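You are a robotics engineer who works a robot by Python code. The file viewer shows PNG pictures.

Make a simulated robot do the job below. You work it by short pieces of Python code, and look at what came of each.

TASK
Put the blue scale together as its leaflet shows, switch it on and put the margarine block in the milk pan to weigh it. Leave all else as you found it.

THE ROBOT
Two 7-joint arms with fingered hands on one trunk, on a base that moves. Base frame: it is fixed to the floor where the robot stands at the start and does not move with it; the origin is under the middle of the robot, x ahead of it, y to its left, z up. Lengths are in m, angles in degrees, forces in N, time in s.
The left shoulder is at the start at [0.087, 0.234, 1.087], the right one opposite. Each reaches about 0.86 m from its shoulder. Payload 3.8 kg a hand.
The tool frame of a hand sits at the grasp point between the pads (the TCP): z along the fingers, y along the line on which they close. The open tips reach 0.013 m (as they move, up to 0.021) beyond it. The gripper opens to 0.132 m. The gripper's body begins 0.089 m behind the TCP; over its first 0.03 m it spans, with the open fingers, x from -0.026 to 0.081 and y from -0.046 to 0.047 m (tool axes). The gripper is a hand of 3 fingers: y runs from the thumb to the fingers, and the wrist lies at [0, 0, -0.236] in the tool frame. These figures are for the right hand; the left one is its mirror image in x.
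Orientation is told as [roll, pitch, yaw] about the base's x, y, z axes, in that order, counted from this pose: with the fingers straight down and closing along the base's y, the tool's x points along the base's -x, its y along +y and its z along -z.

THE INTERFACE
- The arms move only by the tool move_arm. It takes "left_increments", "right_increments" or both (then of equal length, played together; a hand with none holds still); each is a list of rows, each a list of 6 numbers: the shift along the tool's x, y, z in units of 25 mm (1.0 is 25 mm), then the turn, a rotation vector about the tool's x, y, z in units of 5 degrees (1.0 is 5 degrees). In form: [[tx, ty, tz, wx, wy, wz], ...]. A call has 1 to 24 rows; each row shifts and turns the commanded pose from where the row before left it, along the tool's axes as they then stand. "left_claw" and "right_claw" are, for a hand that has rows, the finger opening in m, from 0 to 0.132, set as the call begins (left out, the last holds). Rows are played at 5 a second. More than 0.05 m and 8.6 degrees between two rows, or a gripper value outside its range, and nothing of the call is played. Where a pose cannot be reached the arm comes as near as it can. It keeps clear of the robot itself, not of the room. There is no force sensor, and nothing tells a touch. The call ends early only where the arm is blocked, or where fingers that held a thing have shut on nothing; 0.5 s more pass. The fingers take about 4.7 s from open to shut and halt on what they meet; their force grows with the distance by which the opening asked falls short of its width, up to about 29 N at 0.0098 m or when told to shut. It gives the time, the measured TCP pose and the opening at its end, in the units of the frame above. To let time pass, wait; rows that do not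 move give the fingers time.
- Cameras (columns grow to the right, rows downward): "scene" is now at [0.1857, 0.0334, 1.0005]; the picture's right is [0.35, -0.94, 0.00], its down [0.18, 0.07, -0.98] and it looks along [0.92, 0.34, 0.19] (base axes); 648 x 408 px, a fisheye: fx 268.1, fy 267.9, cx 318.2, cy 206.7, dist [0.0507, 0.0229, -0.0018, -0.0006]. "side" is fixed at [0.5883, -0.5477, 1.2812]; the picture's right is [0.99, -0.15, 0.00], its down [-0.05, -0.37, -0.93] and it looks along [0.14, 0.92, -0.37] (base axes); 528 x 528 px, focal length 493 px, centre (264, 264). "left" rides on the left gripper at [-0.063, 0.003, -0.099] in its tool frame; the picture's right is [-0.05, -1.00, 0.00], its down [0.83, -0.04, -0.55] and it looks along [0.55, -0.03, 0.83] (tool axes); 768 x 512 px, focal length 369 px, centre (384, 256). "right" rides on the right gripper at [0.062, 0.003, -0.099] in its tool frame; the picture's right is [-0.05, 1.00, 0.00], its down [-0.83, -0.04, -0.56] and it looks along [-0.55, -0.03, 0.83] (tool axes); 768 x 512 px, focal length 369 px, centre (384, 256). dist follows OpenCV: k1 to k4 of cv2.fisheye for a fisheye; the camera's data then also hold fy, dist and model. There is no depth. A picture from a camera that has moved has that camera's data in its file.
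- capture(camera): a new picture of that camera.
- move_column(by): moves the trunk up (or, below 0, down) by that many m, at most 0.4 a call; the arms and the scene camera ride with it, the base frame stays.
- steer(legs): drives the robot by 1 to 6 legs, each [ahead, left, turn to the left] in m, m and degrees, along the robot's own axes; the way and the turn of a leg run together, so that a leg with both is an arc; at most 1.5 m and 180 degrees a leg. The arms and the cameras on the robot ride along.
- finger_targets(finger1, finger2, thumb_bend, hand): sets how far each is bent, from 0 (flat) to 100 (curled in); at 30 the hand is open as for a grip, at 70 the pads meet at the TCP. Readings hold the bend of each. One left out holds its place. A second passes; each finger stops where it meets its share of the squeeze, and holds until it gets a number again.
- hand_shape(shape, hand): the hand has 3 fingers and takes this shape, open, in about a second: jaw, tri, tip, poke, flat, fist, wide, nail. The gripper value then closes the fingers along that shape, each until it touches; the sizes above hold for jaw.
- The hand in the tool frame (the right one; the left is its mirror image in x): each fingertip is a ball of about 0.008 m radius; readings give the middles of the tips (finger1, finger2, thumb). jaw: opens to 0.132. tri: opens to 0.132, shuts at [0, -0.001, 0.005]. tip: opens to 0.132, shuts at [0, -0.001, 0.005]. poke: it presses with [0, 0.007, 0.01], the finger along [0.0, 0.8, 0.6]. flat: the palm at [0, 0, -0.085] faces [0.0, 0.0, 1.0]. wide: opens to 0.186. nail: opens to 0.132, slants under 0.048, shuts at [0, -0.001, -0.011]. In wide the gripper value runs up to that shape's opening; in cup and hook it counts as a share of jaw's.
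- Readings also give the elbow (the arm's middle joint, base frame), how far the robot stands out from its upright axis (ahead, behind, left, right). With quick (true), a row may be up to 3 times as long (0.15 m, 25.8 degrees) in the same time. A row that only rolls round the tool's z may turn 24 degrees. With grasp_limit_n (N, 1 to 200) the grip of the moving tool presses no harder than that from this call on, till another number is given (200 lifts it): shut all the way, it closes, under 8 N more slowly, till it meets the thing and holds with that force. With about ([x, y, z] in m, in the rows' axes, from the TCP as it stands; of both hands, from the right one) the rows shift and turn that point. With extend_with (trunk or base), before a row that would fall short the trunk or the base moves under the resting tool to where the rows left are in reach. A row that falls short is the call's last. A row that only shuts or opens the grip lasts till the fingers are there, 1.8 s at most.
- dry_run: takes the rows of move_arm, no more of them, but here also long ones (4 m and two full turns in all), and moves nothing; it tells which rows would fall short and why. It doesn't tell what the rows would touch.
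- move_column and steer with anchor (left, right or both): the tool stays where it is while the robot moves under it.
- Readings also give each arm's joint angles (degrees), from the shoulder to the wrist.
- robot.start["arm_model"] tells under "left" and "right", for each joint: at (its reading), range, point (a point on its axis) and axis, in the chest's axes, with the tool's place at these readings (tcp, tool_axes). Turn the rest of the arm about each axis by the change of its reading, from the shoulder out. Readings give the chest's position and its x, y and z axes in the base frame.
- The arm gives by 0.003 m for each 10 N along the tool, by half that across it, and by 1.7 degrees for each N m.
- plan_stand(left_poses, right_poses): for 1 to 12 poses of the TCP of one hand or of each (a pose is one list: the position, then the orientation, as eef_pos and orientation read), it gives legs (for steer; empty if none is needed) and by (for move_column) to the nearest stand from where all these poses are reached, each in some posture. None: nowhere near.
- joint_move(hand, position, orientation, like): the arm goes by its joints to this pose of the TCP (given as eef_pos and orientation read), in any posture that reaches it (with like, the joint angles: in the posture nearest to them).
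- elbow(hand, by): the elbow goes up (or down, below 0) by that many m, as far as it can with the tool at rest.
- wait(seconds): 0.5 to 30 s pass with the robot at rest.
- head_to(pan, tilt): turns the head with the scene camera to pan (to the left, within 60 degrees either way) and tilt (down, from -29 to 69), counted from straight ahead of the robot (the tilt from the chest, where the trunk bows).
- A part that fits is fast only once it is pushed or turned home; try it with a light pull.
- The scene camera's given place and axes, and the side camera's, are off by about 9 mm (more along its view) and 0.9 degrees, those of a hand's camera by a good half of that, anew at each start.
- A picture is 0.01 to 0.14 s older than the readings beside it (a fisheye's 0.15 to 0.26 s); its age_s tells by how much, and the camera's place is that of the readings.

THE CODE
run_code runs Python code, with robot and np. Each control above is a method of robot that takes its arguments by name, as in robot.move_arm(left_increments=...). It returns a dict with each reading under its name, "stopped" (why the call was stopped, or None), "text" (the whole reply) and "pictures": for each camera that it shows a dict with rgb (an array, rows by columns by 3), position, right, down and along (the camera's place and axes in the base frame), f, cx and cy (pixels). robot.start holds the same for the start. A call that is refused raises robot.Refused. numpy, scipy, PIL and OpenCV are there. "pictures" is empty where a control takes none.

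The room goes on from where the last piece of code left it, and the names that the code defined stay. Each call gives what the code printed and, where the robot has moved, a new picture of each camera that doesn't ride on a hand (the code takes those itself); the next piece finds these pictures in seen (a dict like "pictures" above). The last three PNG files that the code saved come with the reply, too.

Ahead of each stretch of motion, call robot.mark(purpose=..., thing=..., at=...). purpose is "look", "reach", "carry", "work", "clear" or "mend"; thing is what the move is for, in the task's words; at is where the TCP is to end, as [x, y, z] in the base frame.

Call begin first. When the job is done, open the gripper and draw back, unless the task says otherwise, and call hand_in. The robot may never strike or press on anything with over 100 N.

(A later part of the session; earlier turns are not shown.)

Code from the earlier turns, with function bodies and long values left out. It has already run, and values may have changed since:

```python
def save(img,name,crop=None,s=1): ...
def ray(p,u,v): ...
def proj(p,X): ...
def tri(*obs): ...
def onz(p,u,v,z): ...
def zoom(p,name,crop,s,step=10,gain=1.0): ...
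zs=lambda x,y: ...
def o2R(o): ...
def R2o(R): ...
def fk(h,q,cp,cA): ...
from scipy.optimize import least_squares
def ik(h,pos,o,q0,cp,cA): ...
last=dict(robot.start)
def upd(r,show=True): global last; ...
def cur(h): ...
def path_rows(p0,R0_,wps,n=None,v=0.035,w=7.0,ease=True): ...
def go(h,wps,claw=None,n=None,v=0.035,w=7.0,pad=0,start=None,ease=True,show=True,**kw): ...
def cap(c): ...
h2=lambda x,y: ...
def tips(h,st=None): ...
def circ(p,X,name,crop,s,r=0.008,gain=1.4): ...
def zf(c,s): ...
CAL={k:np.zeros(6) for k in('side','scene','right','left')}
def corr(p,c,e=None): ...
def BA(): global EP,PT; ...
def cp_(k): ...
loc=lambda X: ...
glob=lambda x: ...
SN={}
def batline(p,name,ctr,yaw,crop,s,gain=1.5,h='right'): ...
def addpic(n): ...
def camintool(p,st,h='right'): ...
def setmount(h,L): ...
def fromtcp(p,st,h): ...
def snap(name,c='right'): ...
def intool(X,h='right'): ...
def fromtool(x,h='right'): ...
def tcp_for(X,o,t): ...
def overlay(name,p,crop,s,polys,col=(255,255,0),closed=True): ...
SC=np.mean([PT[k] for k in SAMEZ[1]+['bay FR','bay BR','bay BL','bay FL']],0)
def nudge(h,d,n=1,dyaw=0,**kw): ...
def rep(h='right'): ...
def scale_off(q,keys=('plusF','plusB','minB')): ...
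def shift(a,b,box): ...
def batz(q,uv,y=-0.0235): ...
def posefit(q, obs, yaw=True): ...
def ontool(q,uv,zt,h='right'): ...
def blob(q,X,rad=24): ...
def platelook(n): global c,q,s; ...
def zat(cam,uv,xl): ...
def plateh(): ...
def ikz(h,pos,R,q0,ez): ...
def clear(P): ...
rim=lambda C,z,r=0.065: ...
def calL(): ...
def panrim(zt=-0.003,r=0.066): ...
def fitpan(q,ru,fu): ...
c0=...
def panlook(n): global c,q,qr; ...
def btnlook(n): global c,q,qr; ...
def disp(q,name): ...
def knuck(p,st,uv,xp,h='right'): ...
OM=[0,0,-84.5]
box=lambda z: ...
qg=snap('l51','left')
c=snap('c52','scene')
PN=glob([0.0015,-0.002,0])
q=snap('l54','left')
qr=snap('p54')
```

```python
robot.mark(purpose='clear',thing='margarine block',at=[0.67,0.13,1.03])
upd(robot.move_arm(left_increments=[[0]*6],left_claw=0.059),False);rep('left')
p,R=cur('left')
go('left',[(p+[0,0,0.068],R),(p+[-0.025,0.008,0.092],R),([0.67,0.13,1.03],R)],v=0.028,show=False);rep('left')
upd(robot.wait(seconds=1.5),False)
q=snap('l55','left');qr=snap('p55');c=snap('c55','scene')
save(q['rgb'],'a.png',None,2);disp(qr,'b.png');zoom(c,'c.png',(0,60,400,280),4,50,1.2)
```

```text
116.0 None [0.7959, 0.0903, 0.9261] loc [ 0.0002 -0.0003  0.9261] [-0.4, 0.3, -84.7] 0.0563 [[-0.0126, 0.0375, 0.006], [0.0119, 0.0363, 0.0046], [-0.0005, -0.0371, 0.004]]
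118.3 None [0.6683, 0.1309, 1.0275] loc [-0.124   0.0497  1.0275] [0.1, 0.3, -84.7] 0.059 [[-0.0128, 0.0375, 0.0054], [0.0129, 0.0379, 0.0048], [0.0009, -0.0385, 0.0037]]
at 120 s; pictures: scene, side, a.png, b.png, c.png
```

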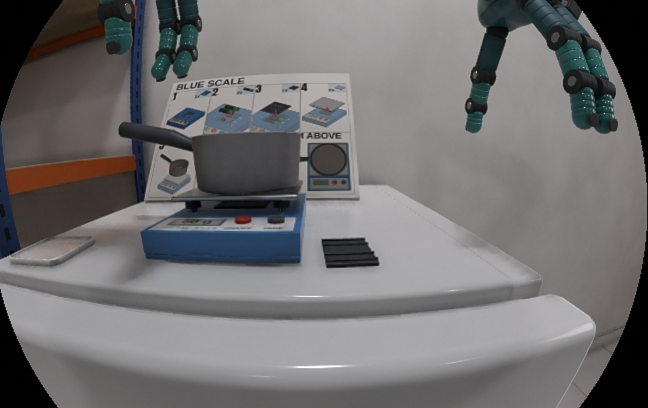

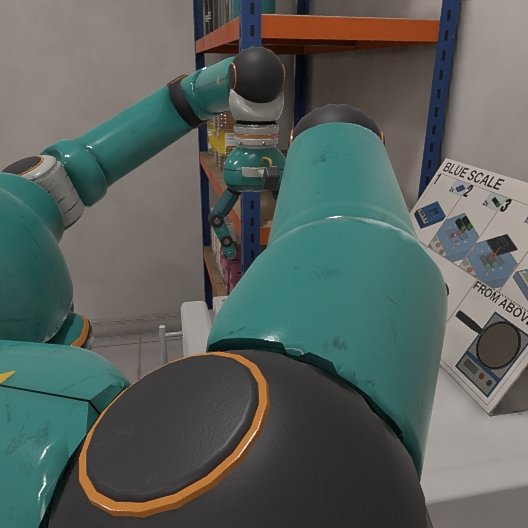

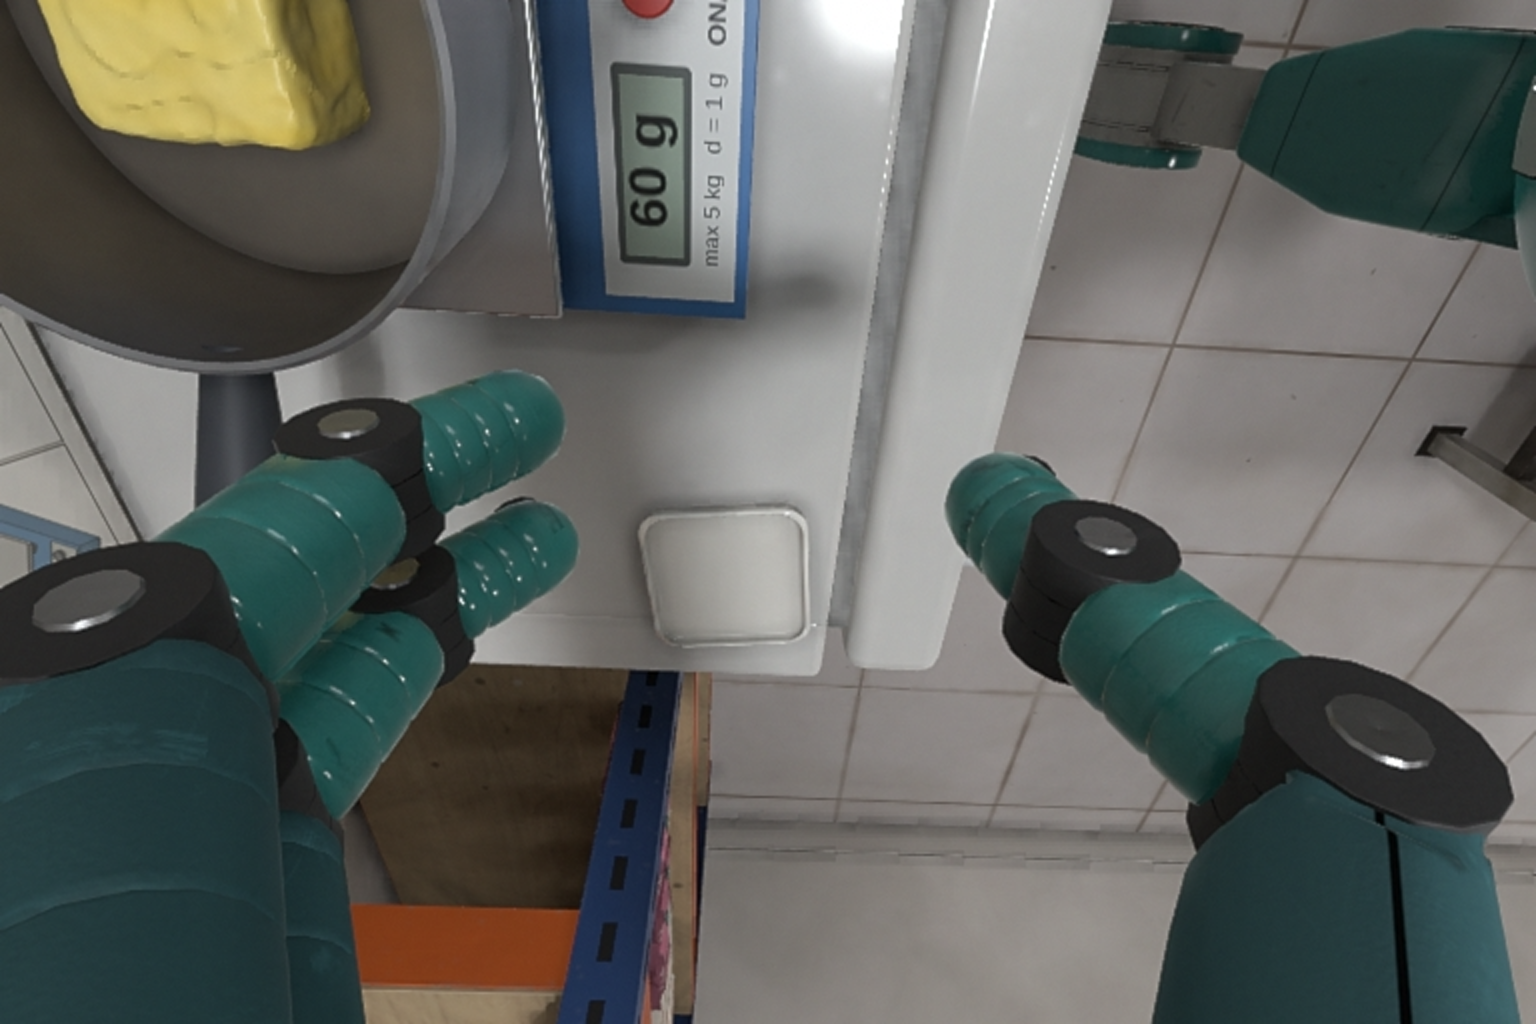

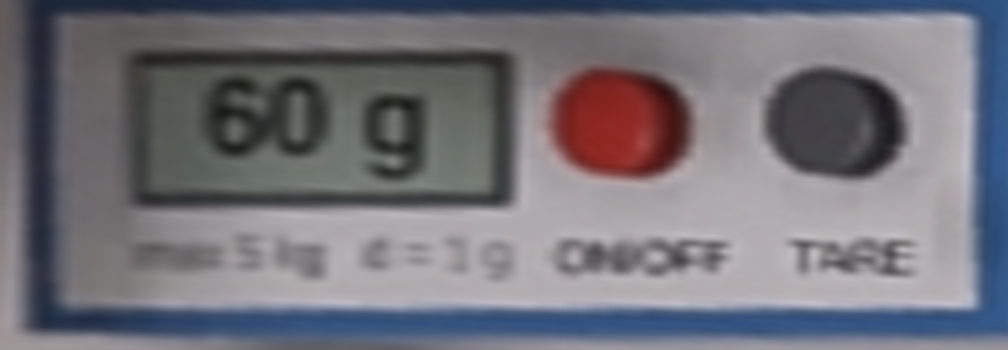

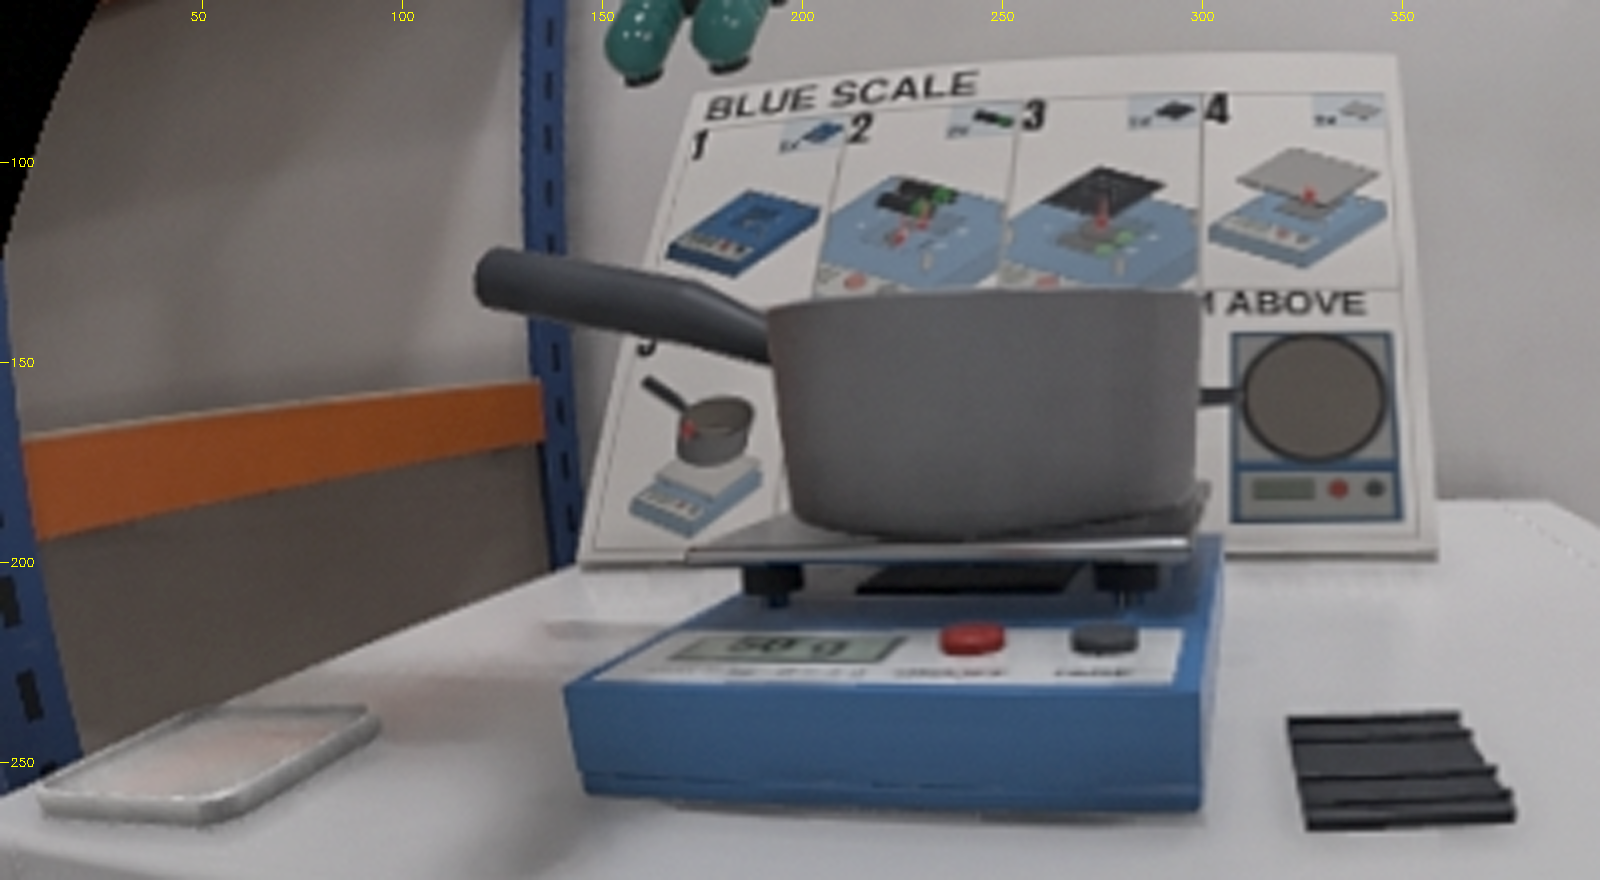

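```python
off=onz(q,*h2(745,318),0.8793)-PT['scale FL top'];print('camera offset',off,loc(onz(q,*h2(562,317),0.897)-off))
ru=[h2(*u) for u in[(438,0),(456,130),(425,270),(330,355),(220,374),(100,352),(0,305)]]
s_=least_squares(lambda x:[np.linalg.norm((onz(q,*u,0.961)-off)[:2]-x)-0.066 for u in ru],[0.8,0.09]);print('pan centre',loc(np.r_[s_.x,0]),s_.fun.round(4))
hp=loc(onz(q,*h2(237,440),0.9605)-off);pc=loc(np.r_[s_.x,0]);print('handle',hp,np.degrees(np.arctan2(*(hp-pc)[:2])))
cA_=corr(SN['c50'][0],CAL['scene'])
save(np.vstack([cA_['rgb'][110:225,100:320],c['rgb'][110:225,100:320]]),'a.png',None,6)
save(np.vstack([SN['p53'][0]['rgb'][370:512,150:410],qr['rgb'][370:512,150:410]]),'b.png',None,4)
```

```text
camera offset [-0.0019 -0.0003  0.    ] [-0.0611  0.068   0.897 ]
pan centre [ 0.0044 -0.0024  0.    ] [ 0.0001 -0.      0.0002 -0.0002 -0.0003  0.0003  0.0001]
handle [0.0051 0.081  0.9605] 0.49095225350552074
at 120 s; pictures: a.png, b.png
```

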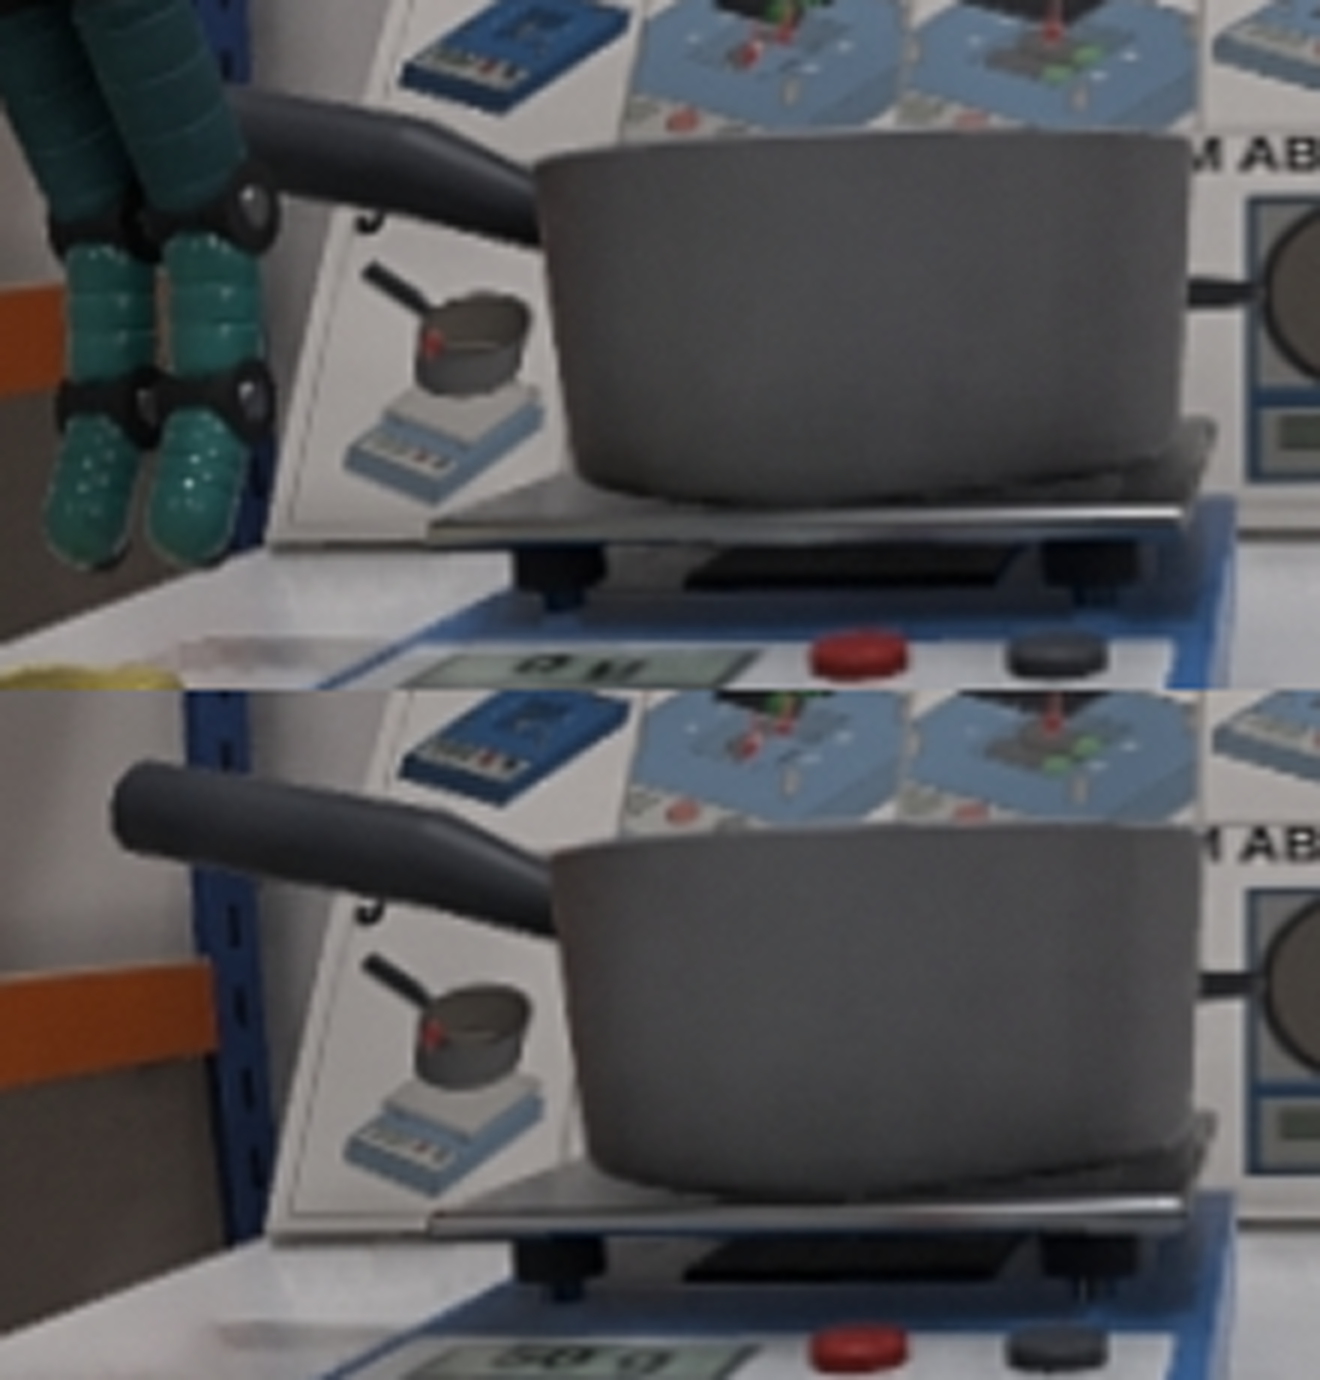

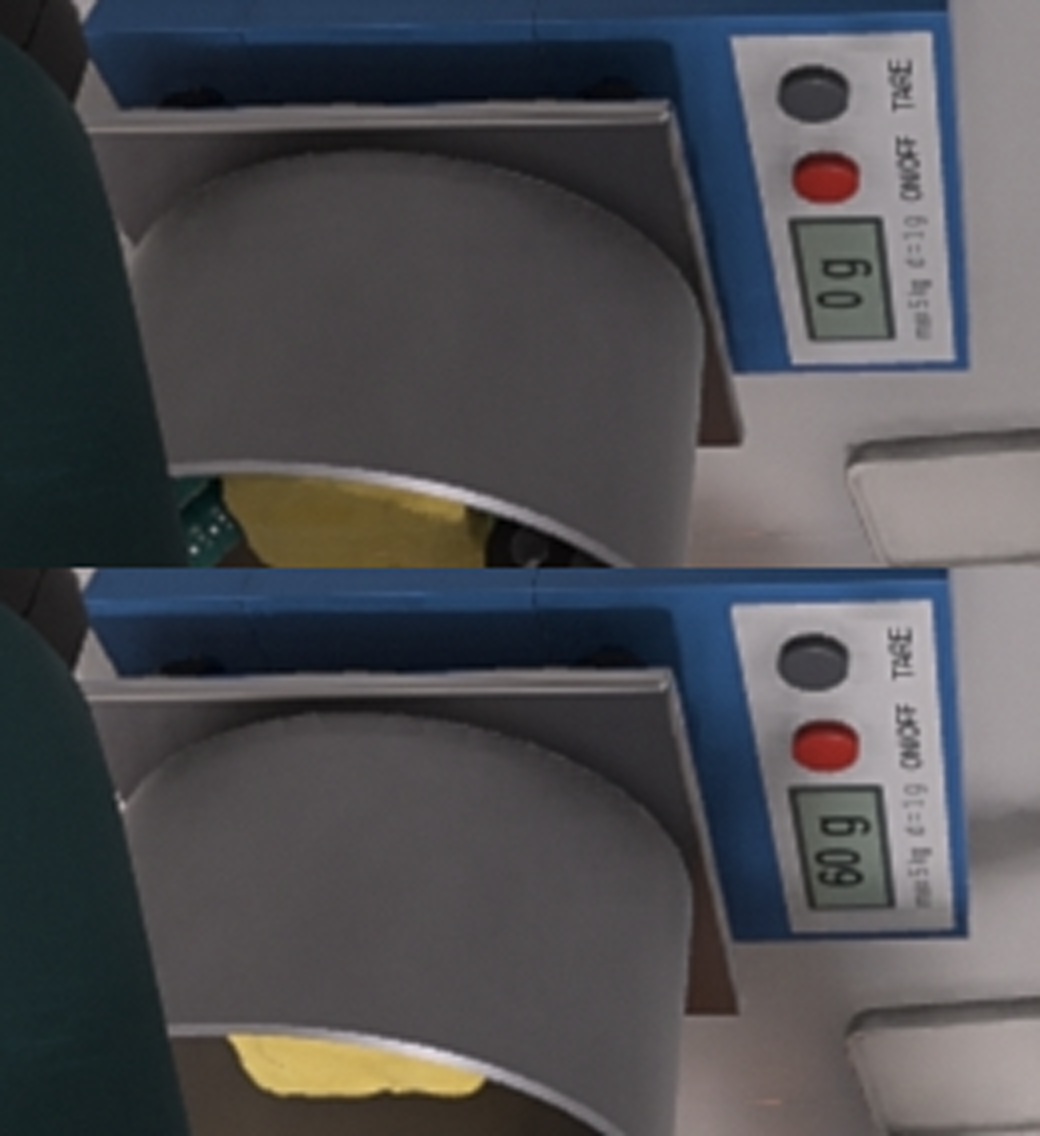

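```python
from PIL import Image
for c in ["scene","side","left"]:
    r = robot.capture(camera=c)
    p = r["pictures"][c]
    im = Image.fromarray(np.asarray(p["rgb"]).astype(np.uint8))
    im = im.resize((im.width*2, im.height*2), Image.LANCZOS)
    im.save(f"final_{c}.png")
print(r["text"][:1500])
```

```text
taken
at 120 s; pictures: final_scene.png, final_side.png, final_left.png
```

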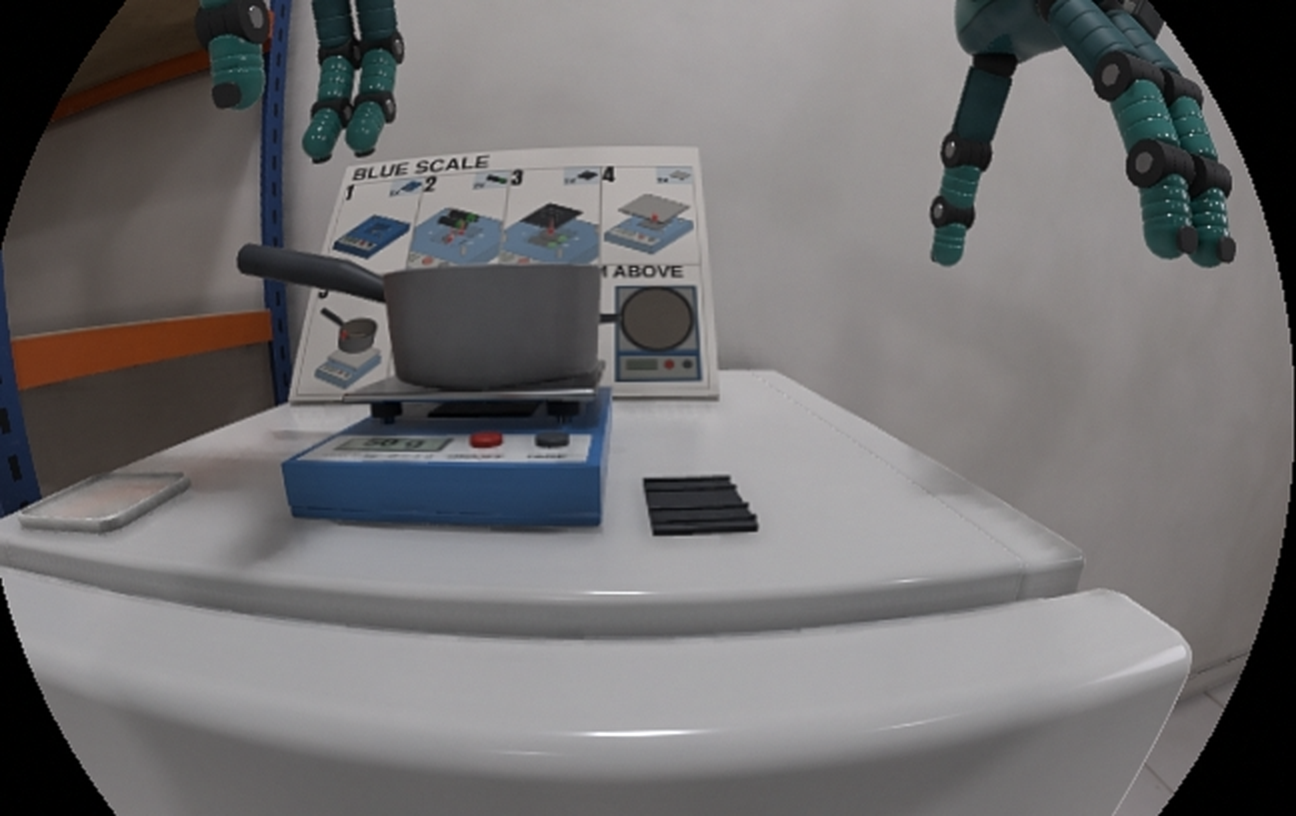

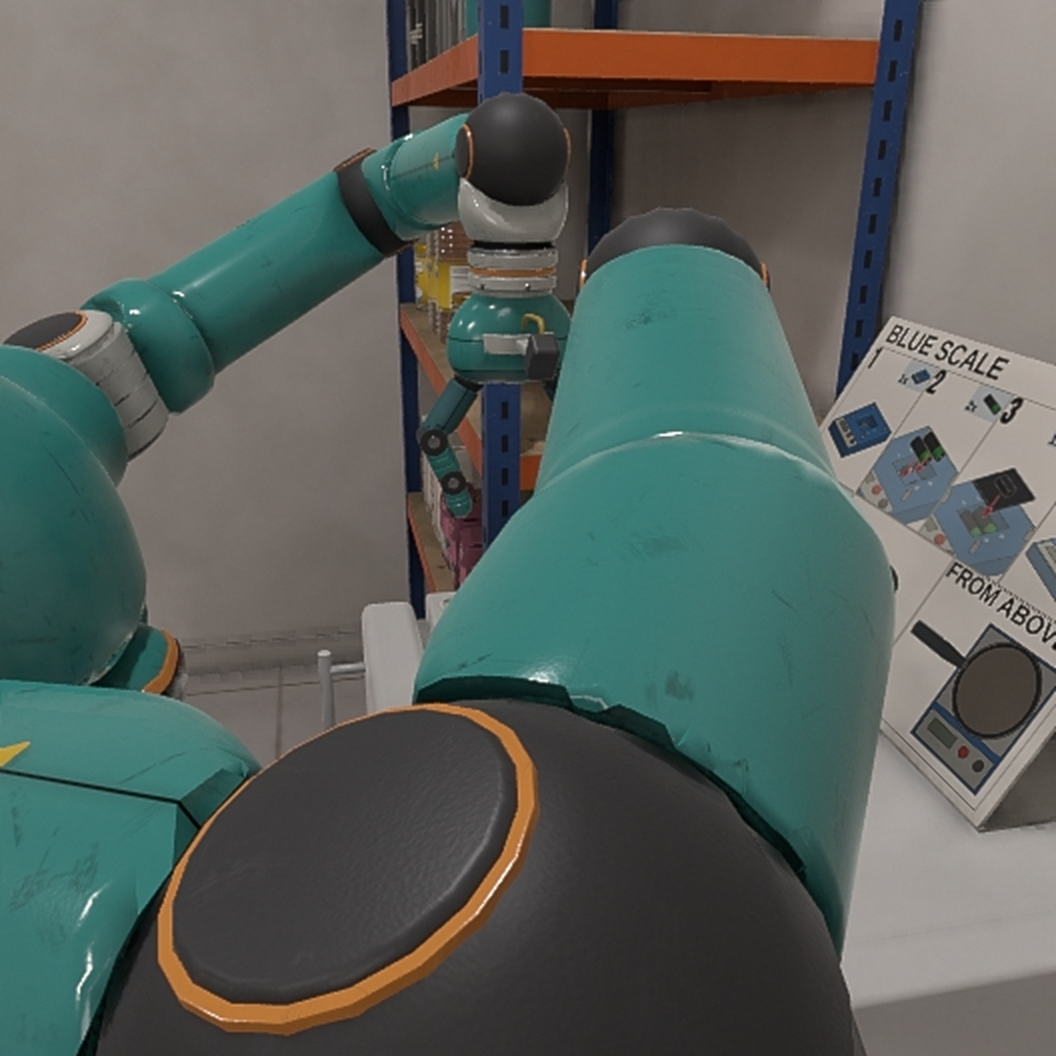

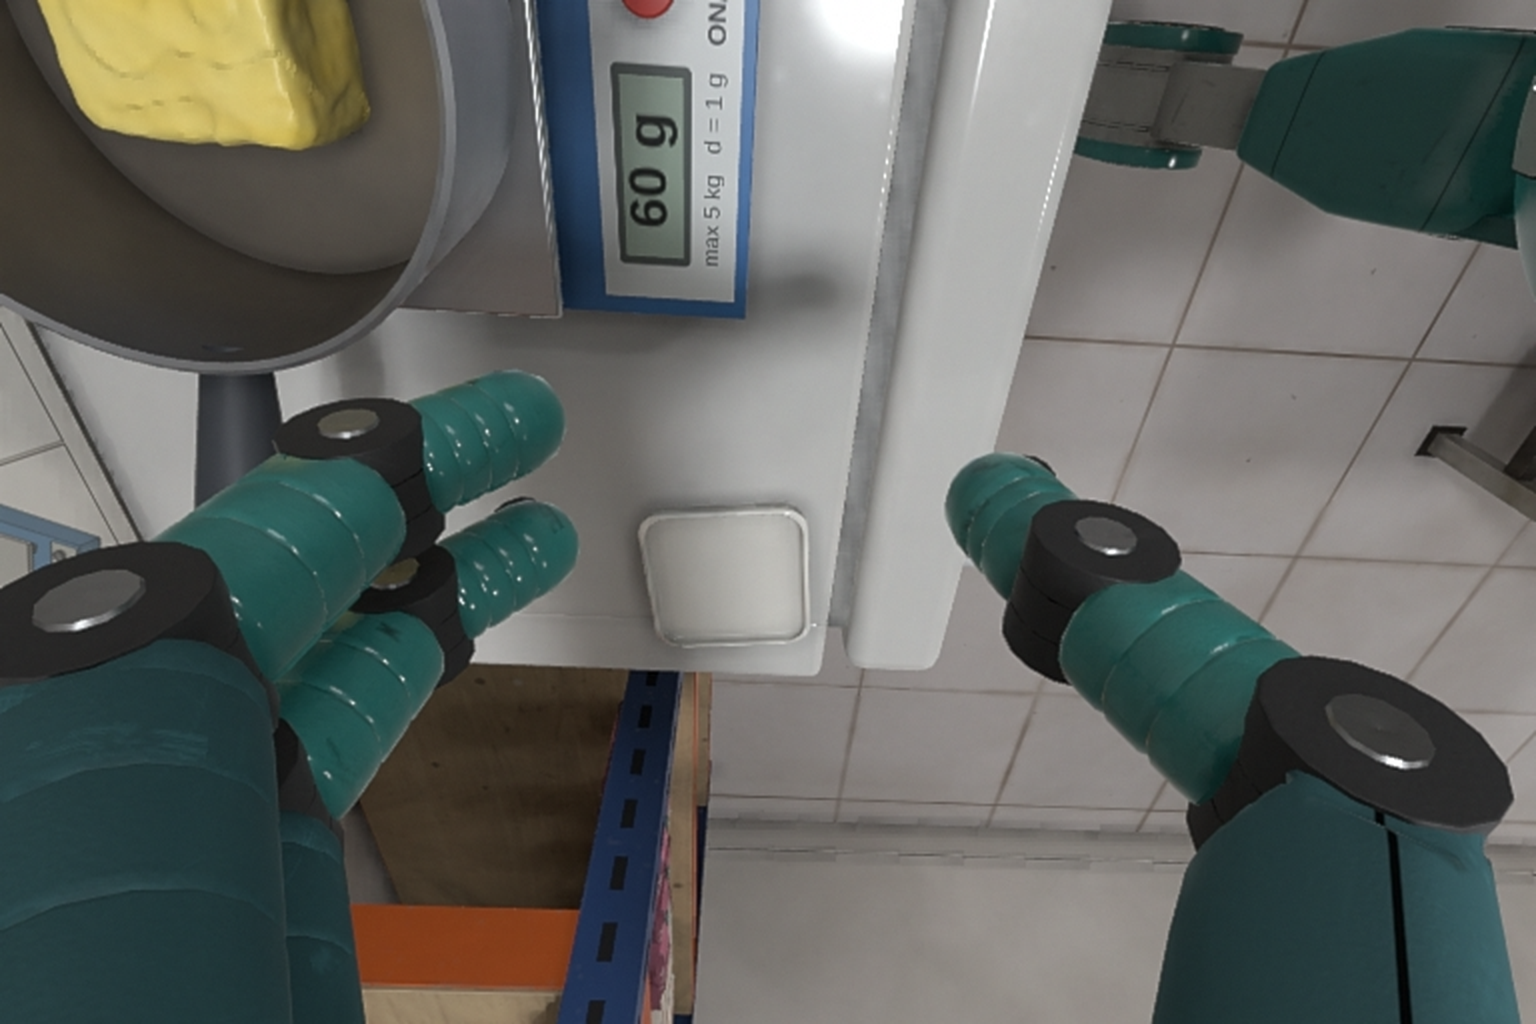

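Request:
hand_in()

```text
Handed in.
```

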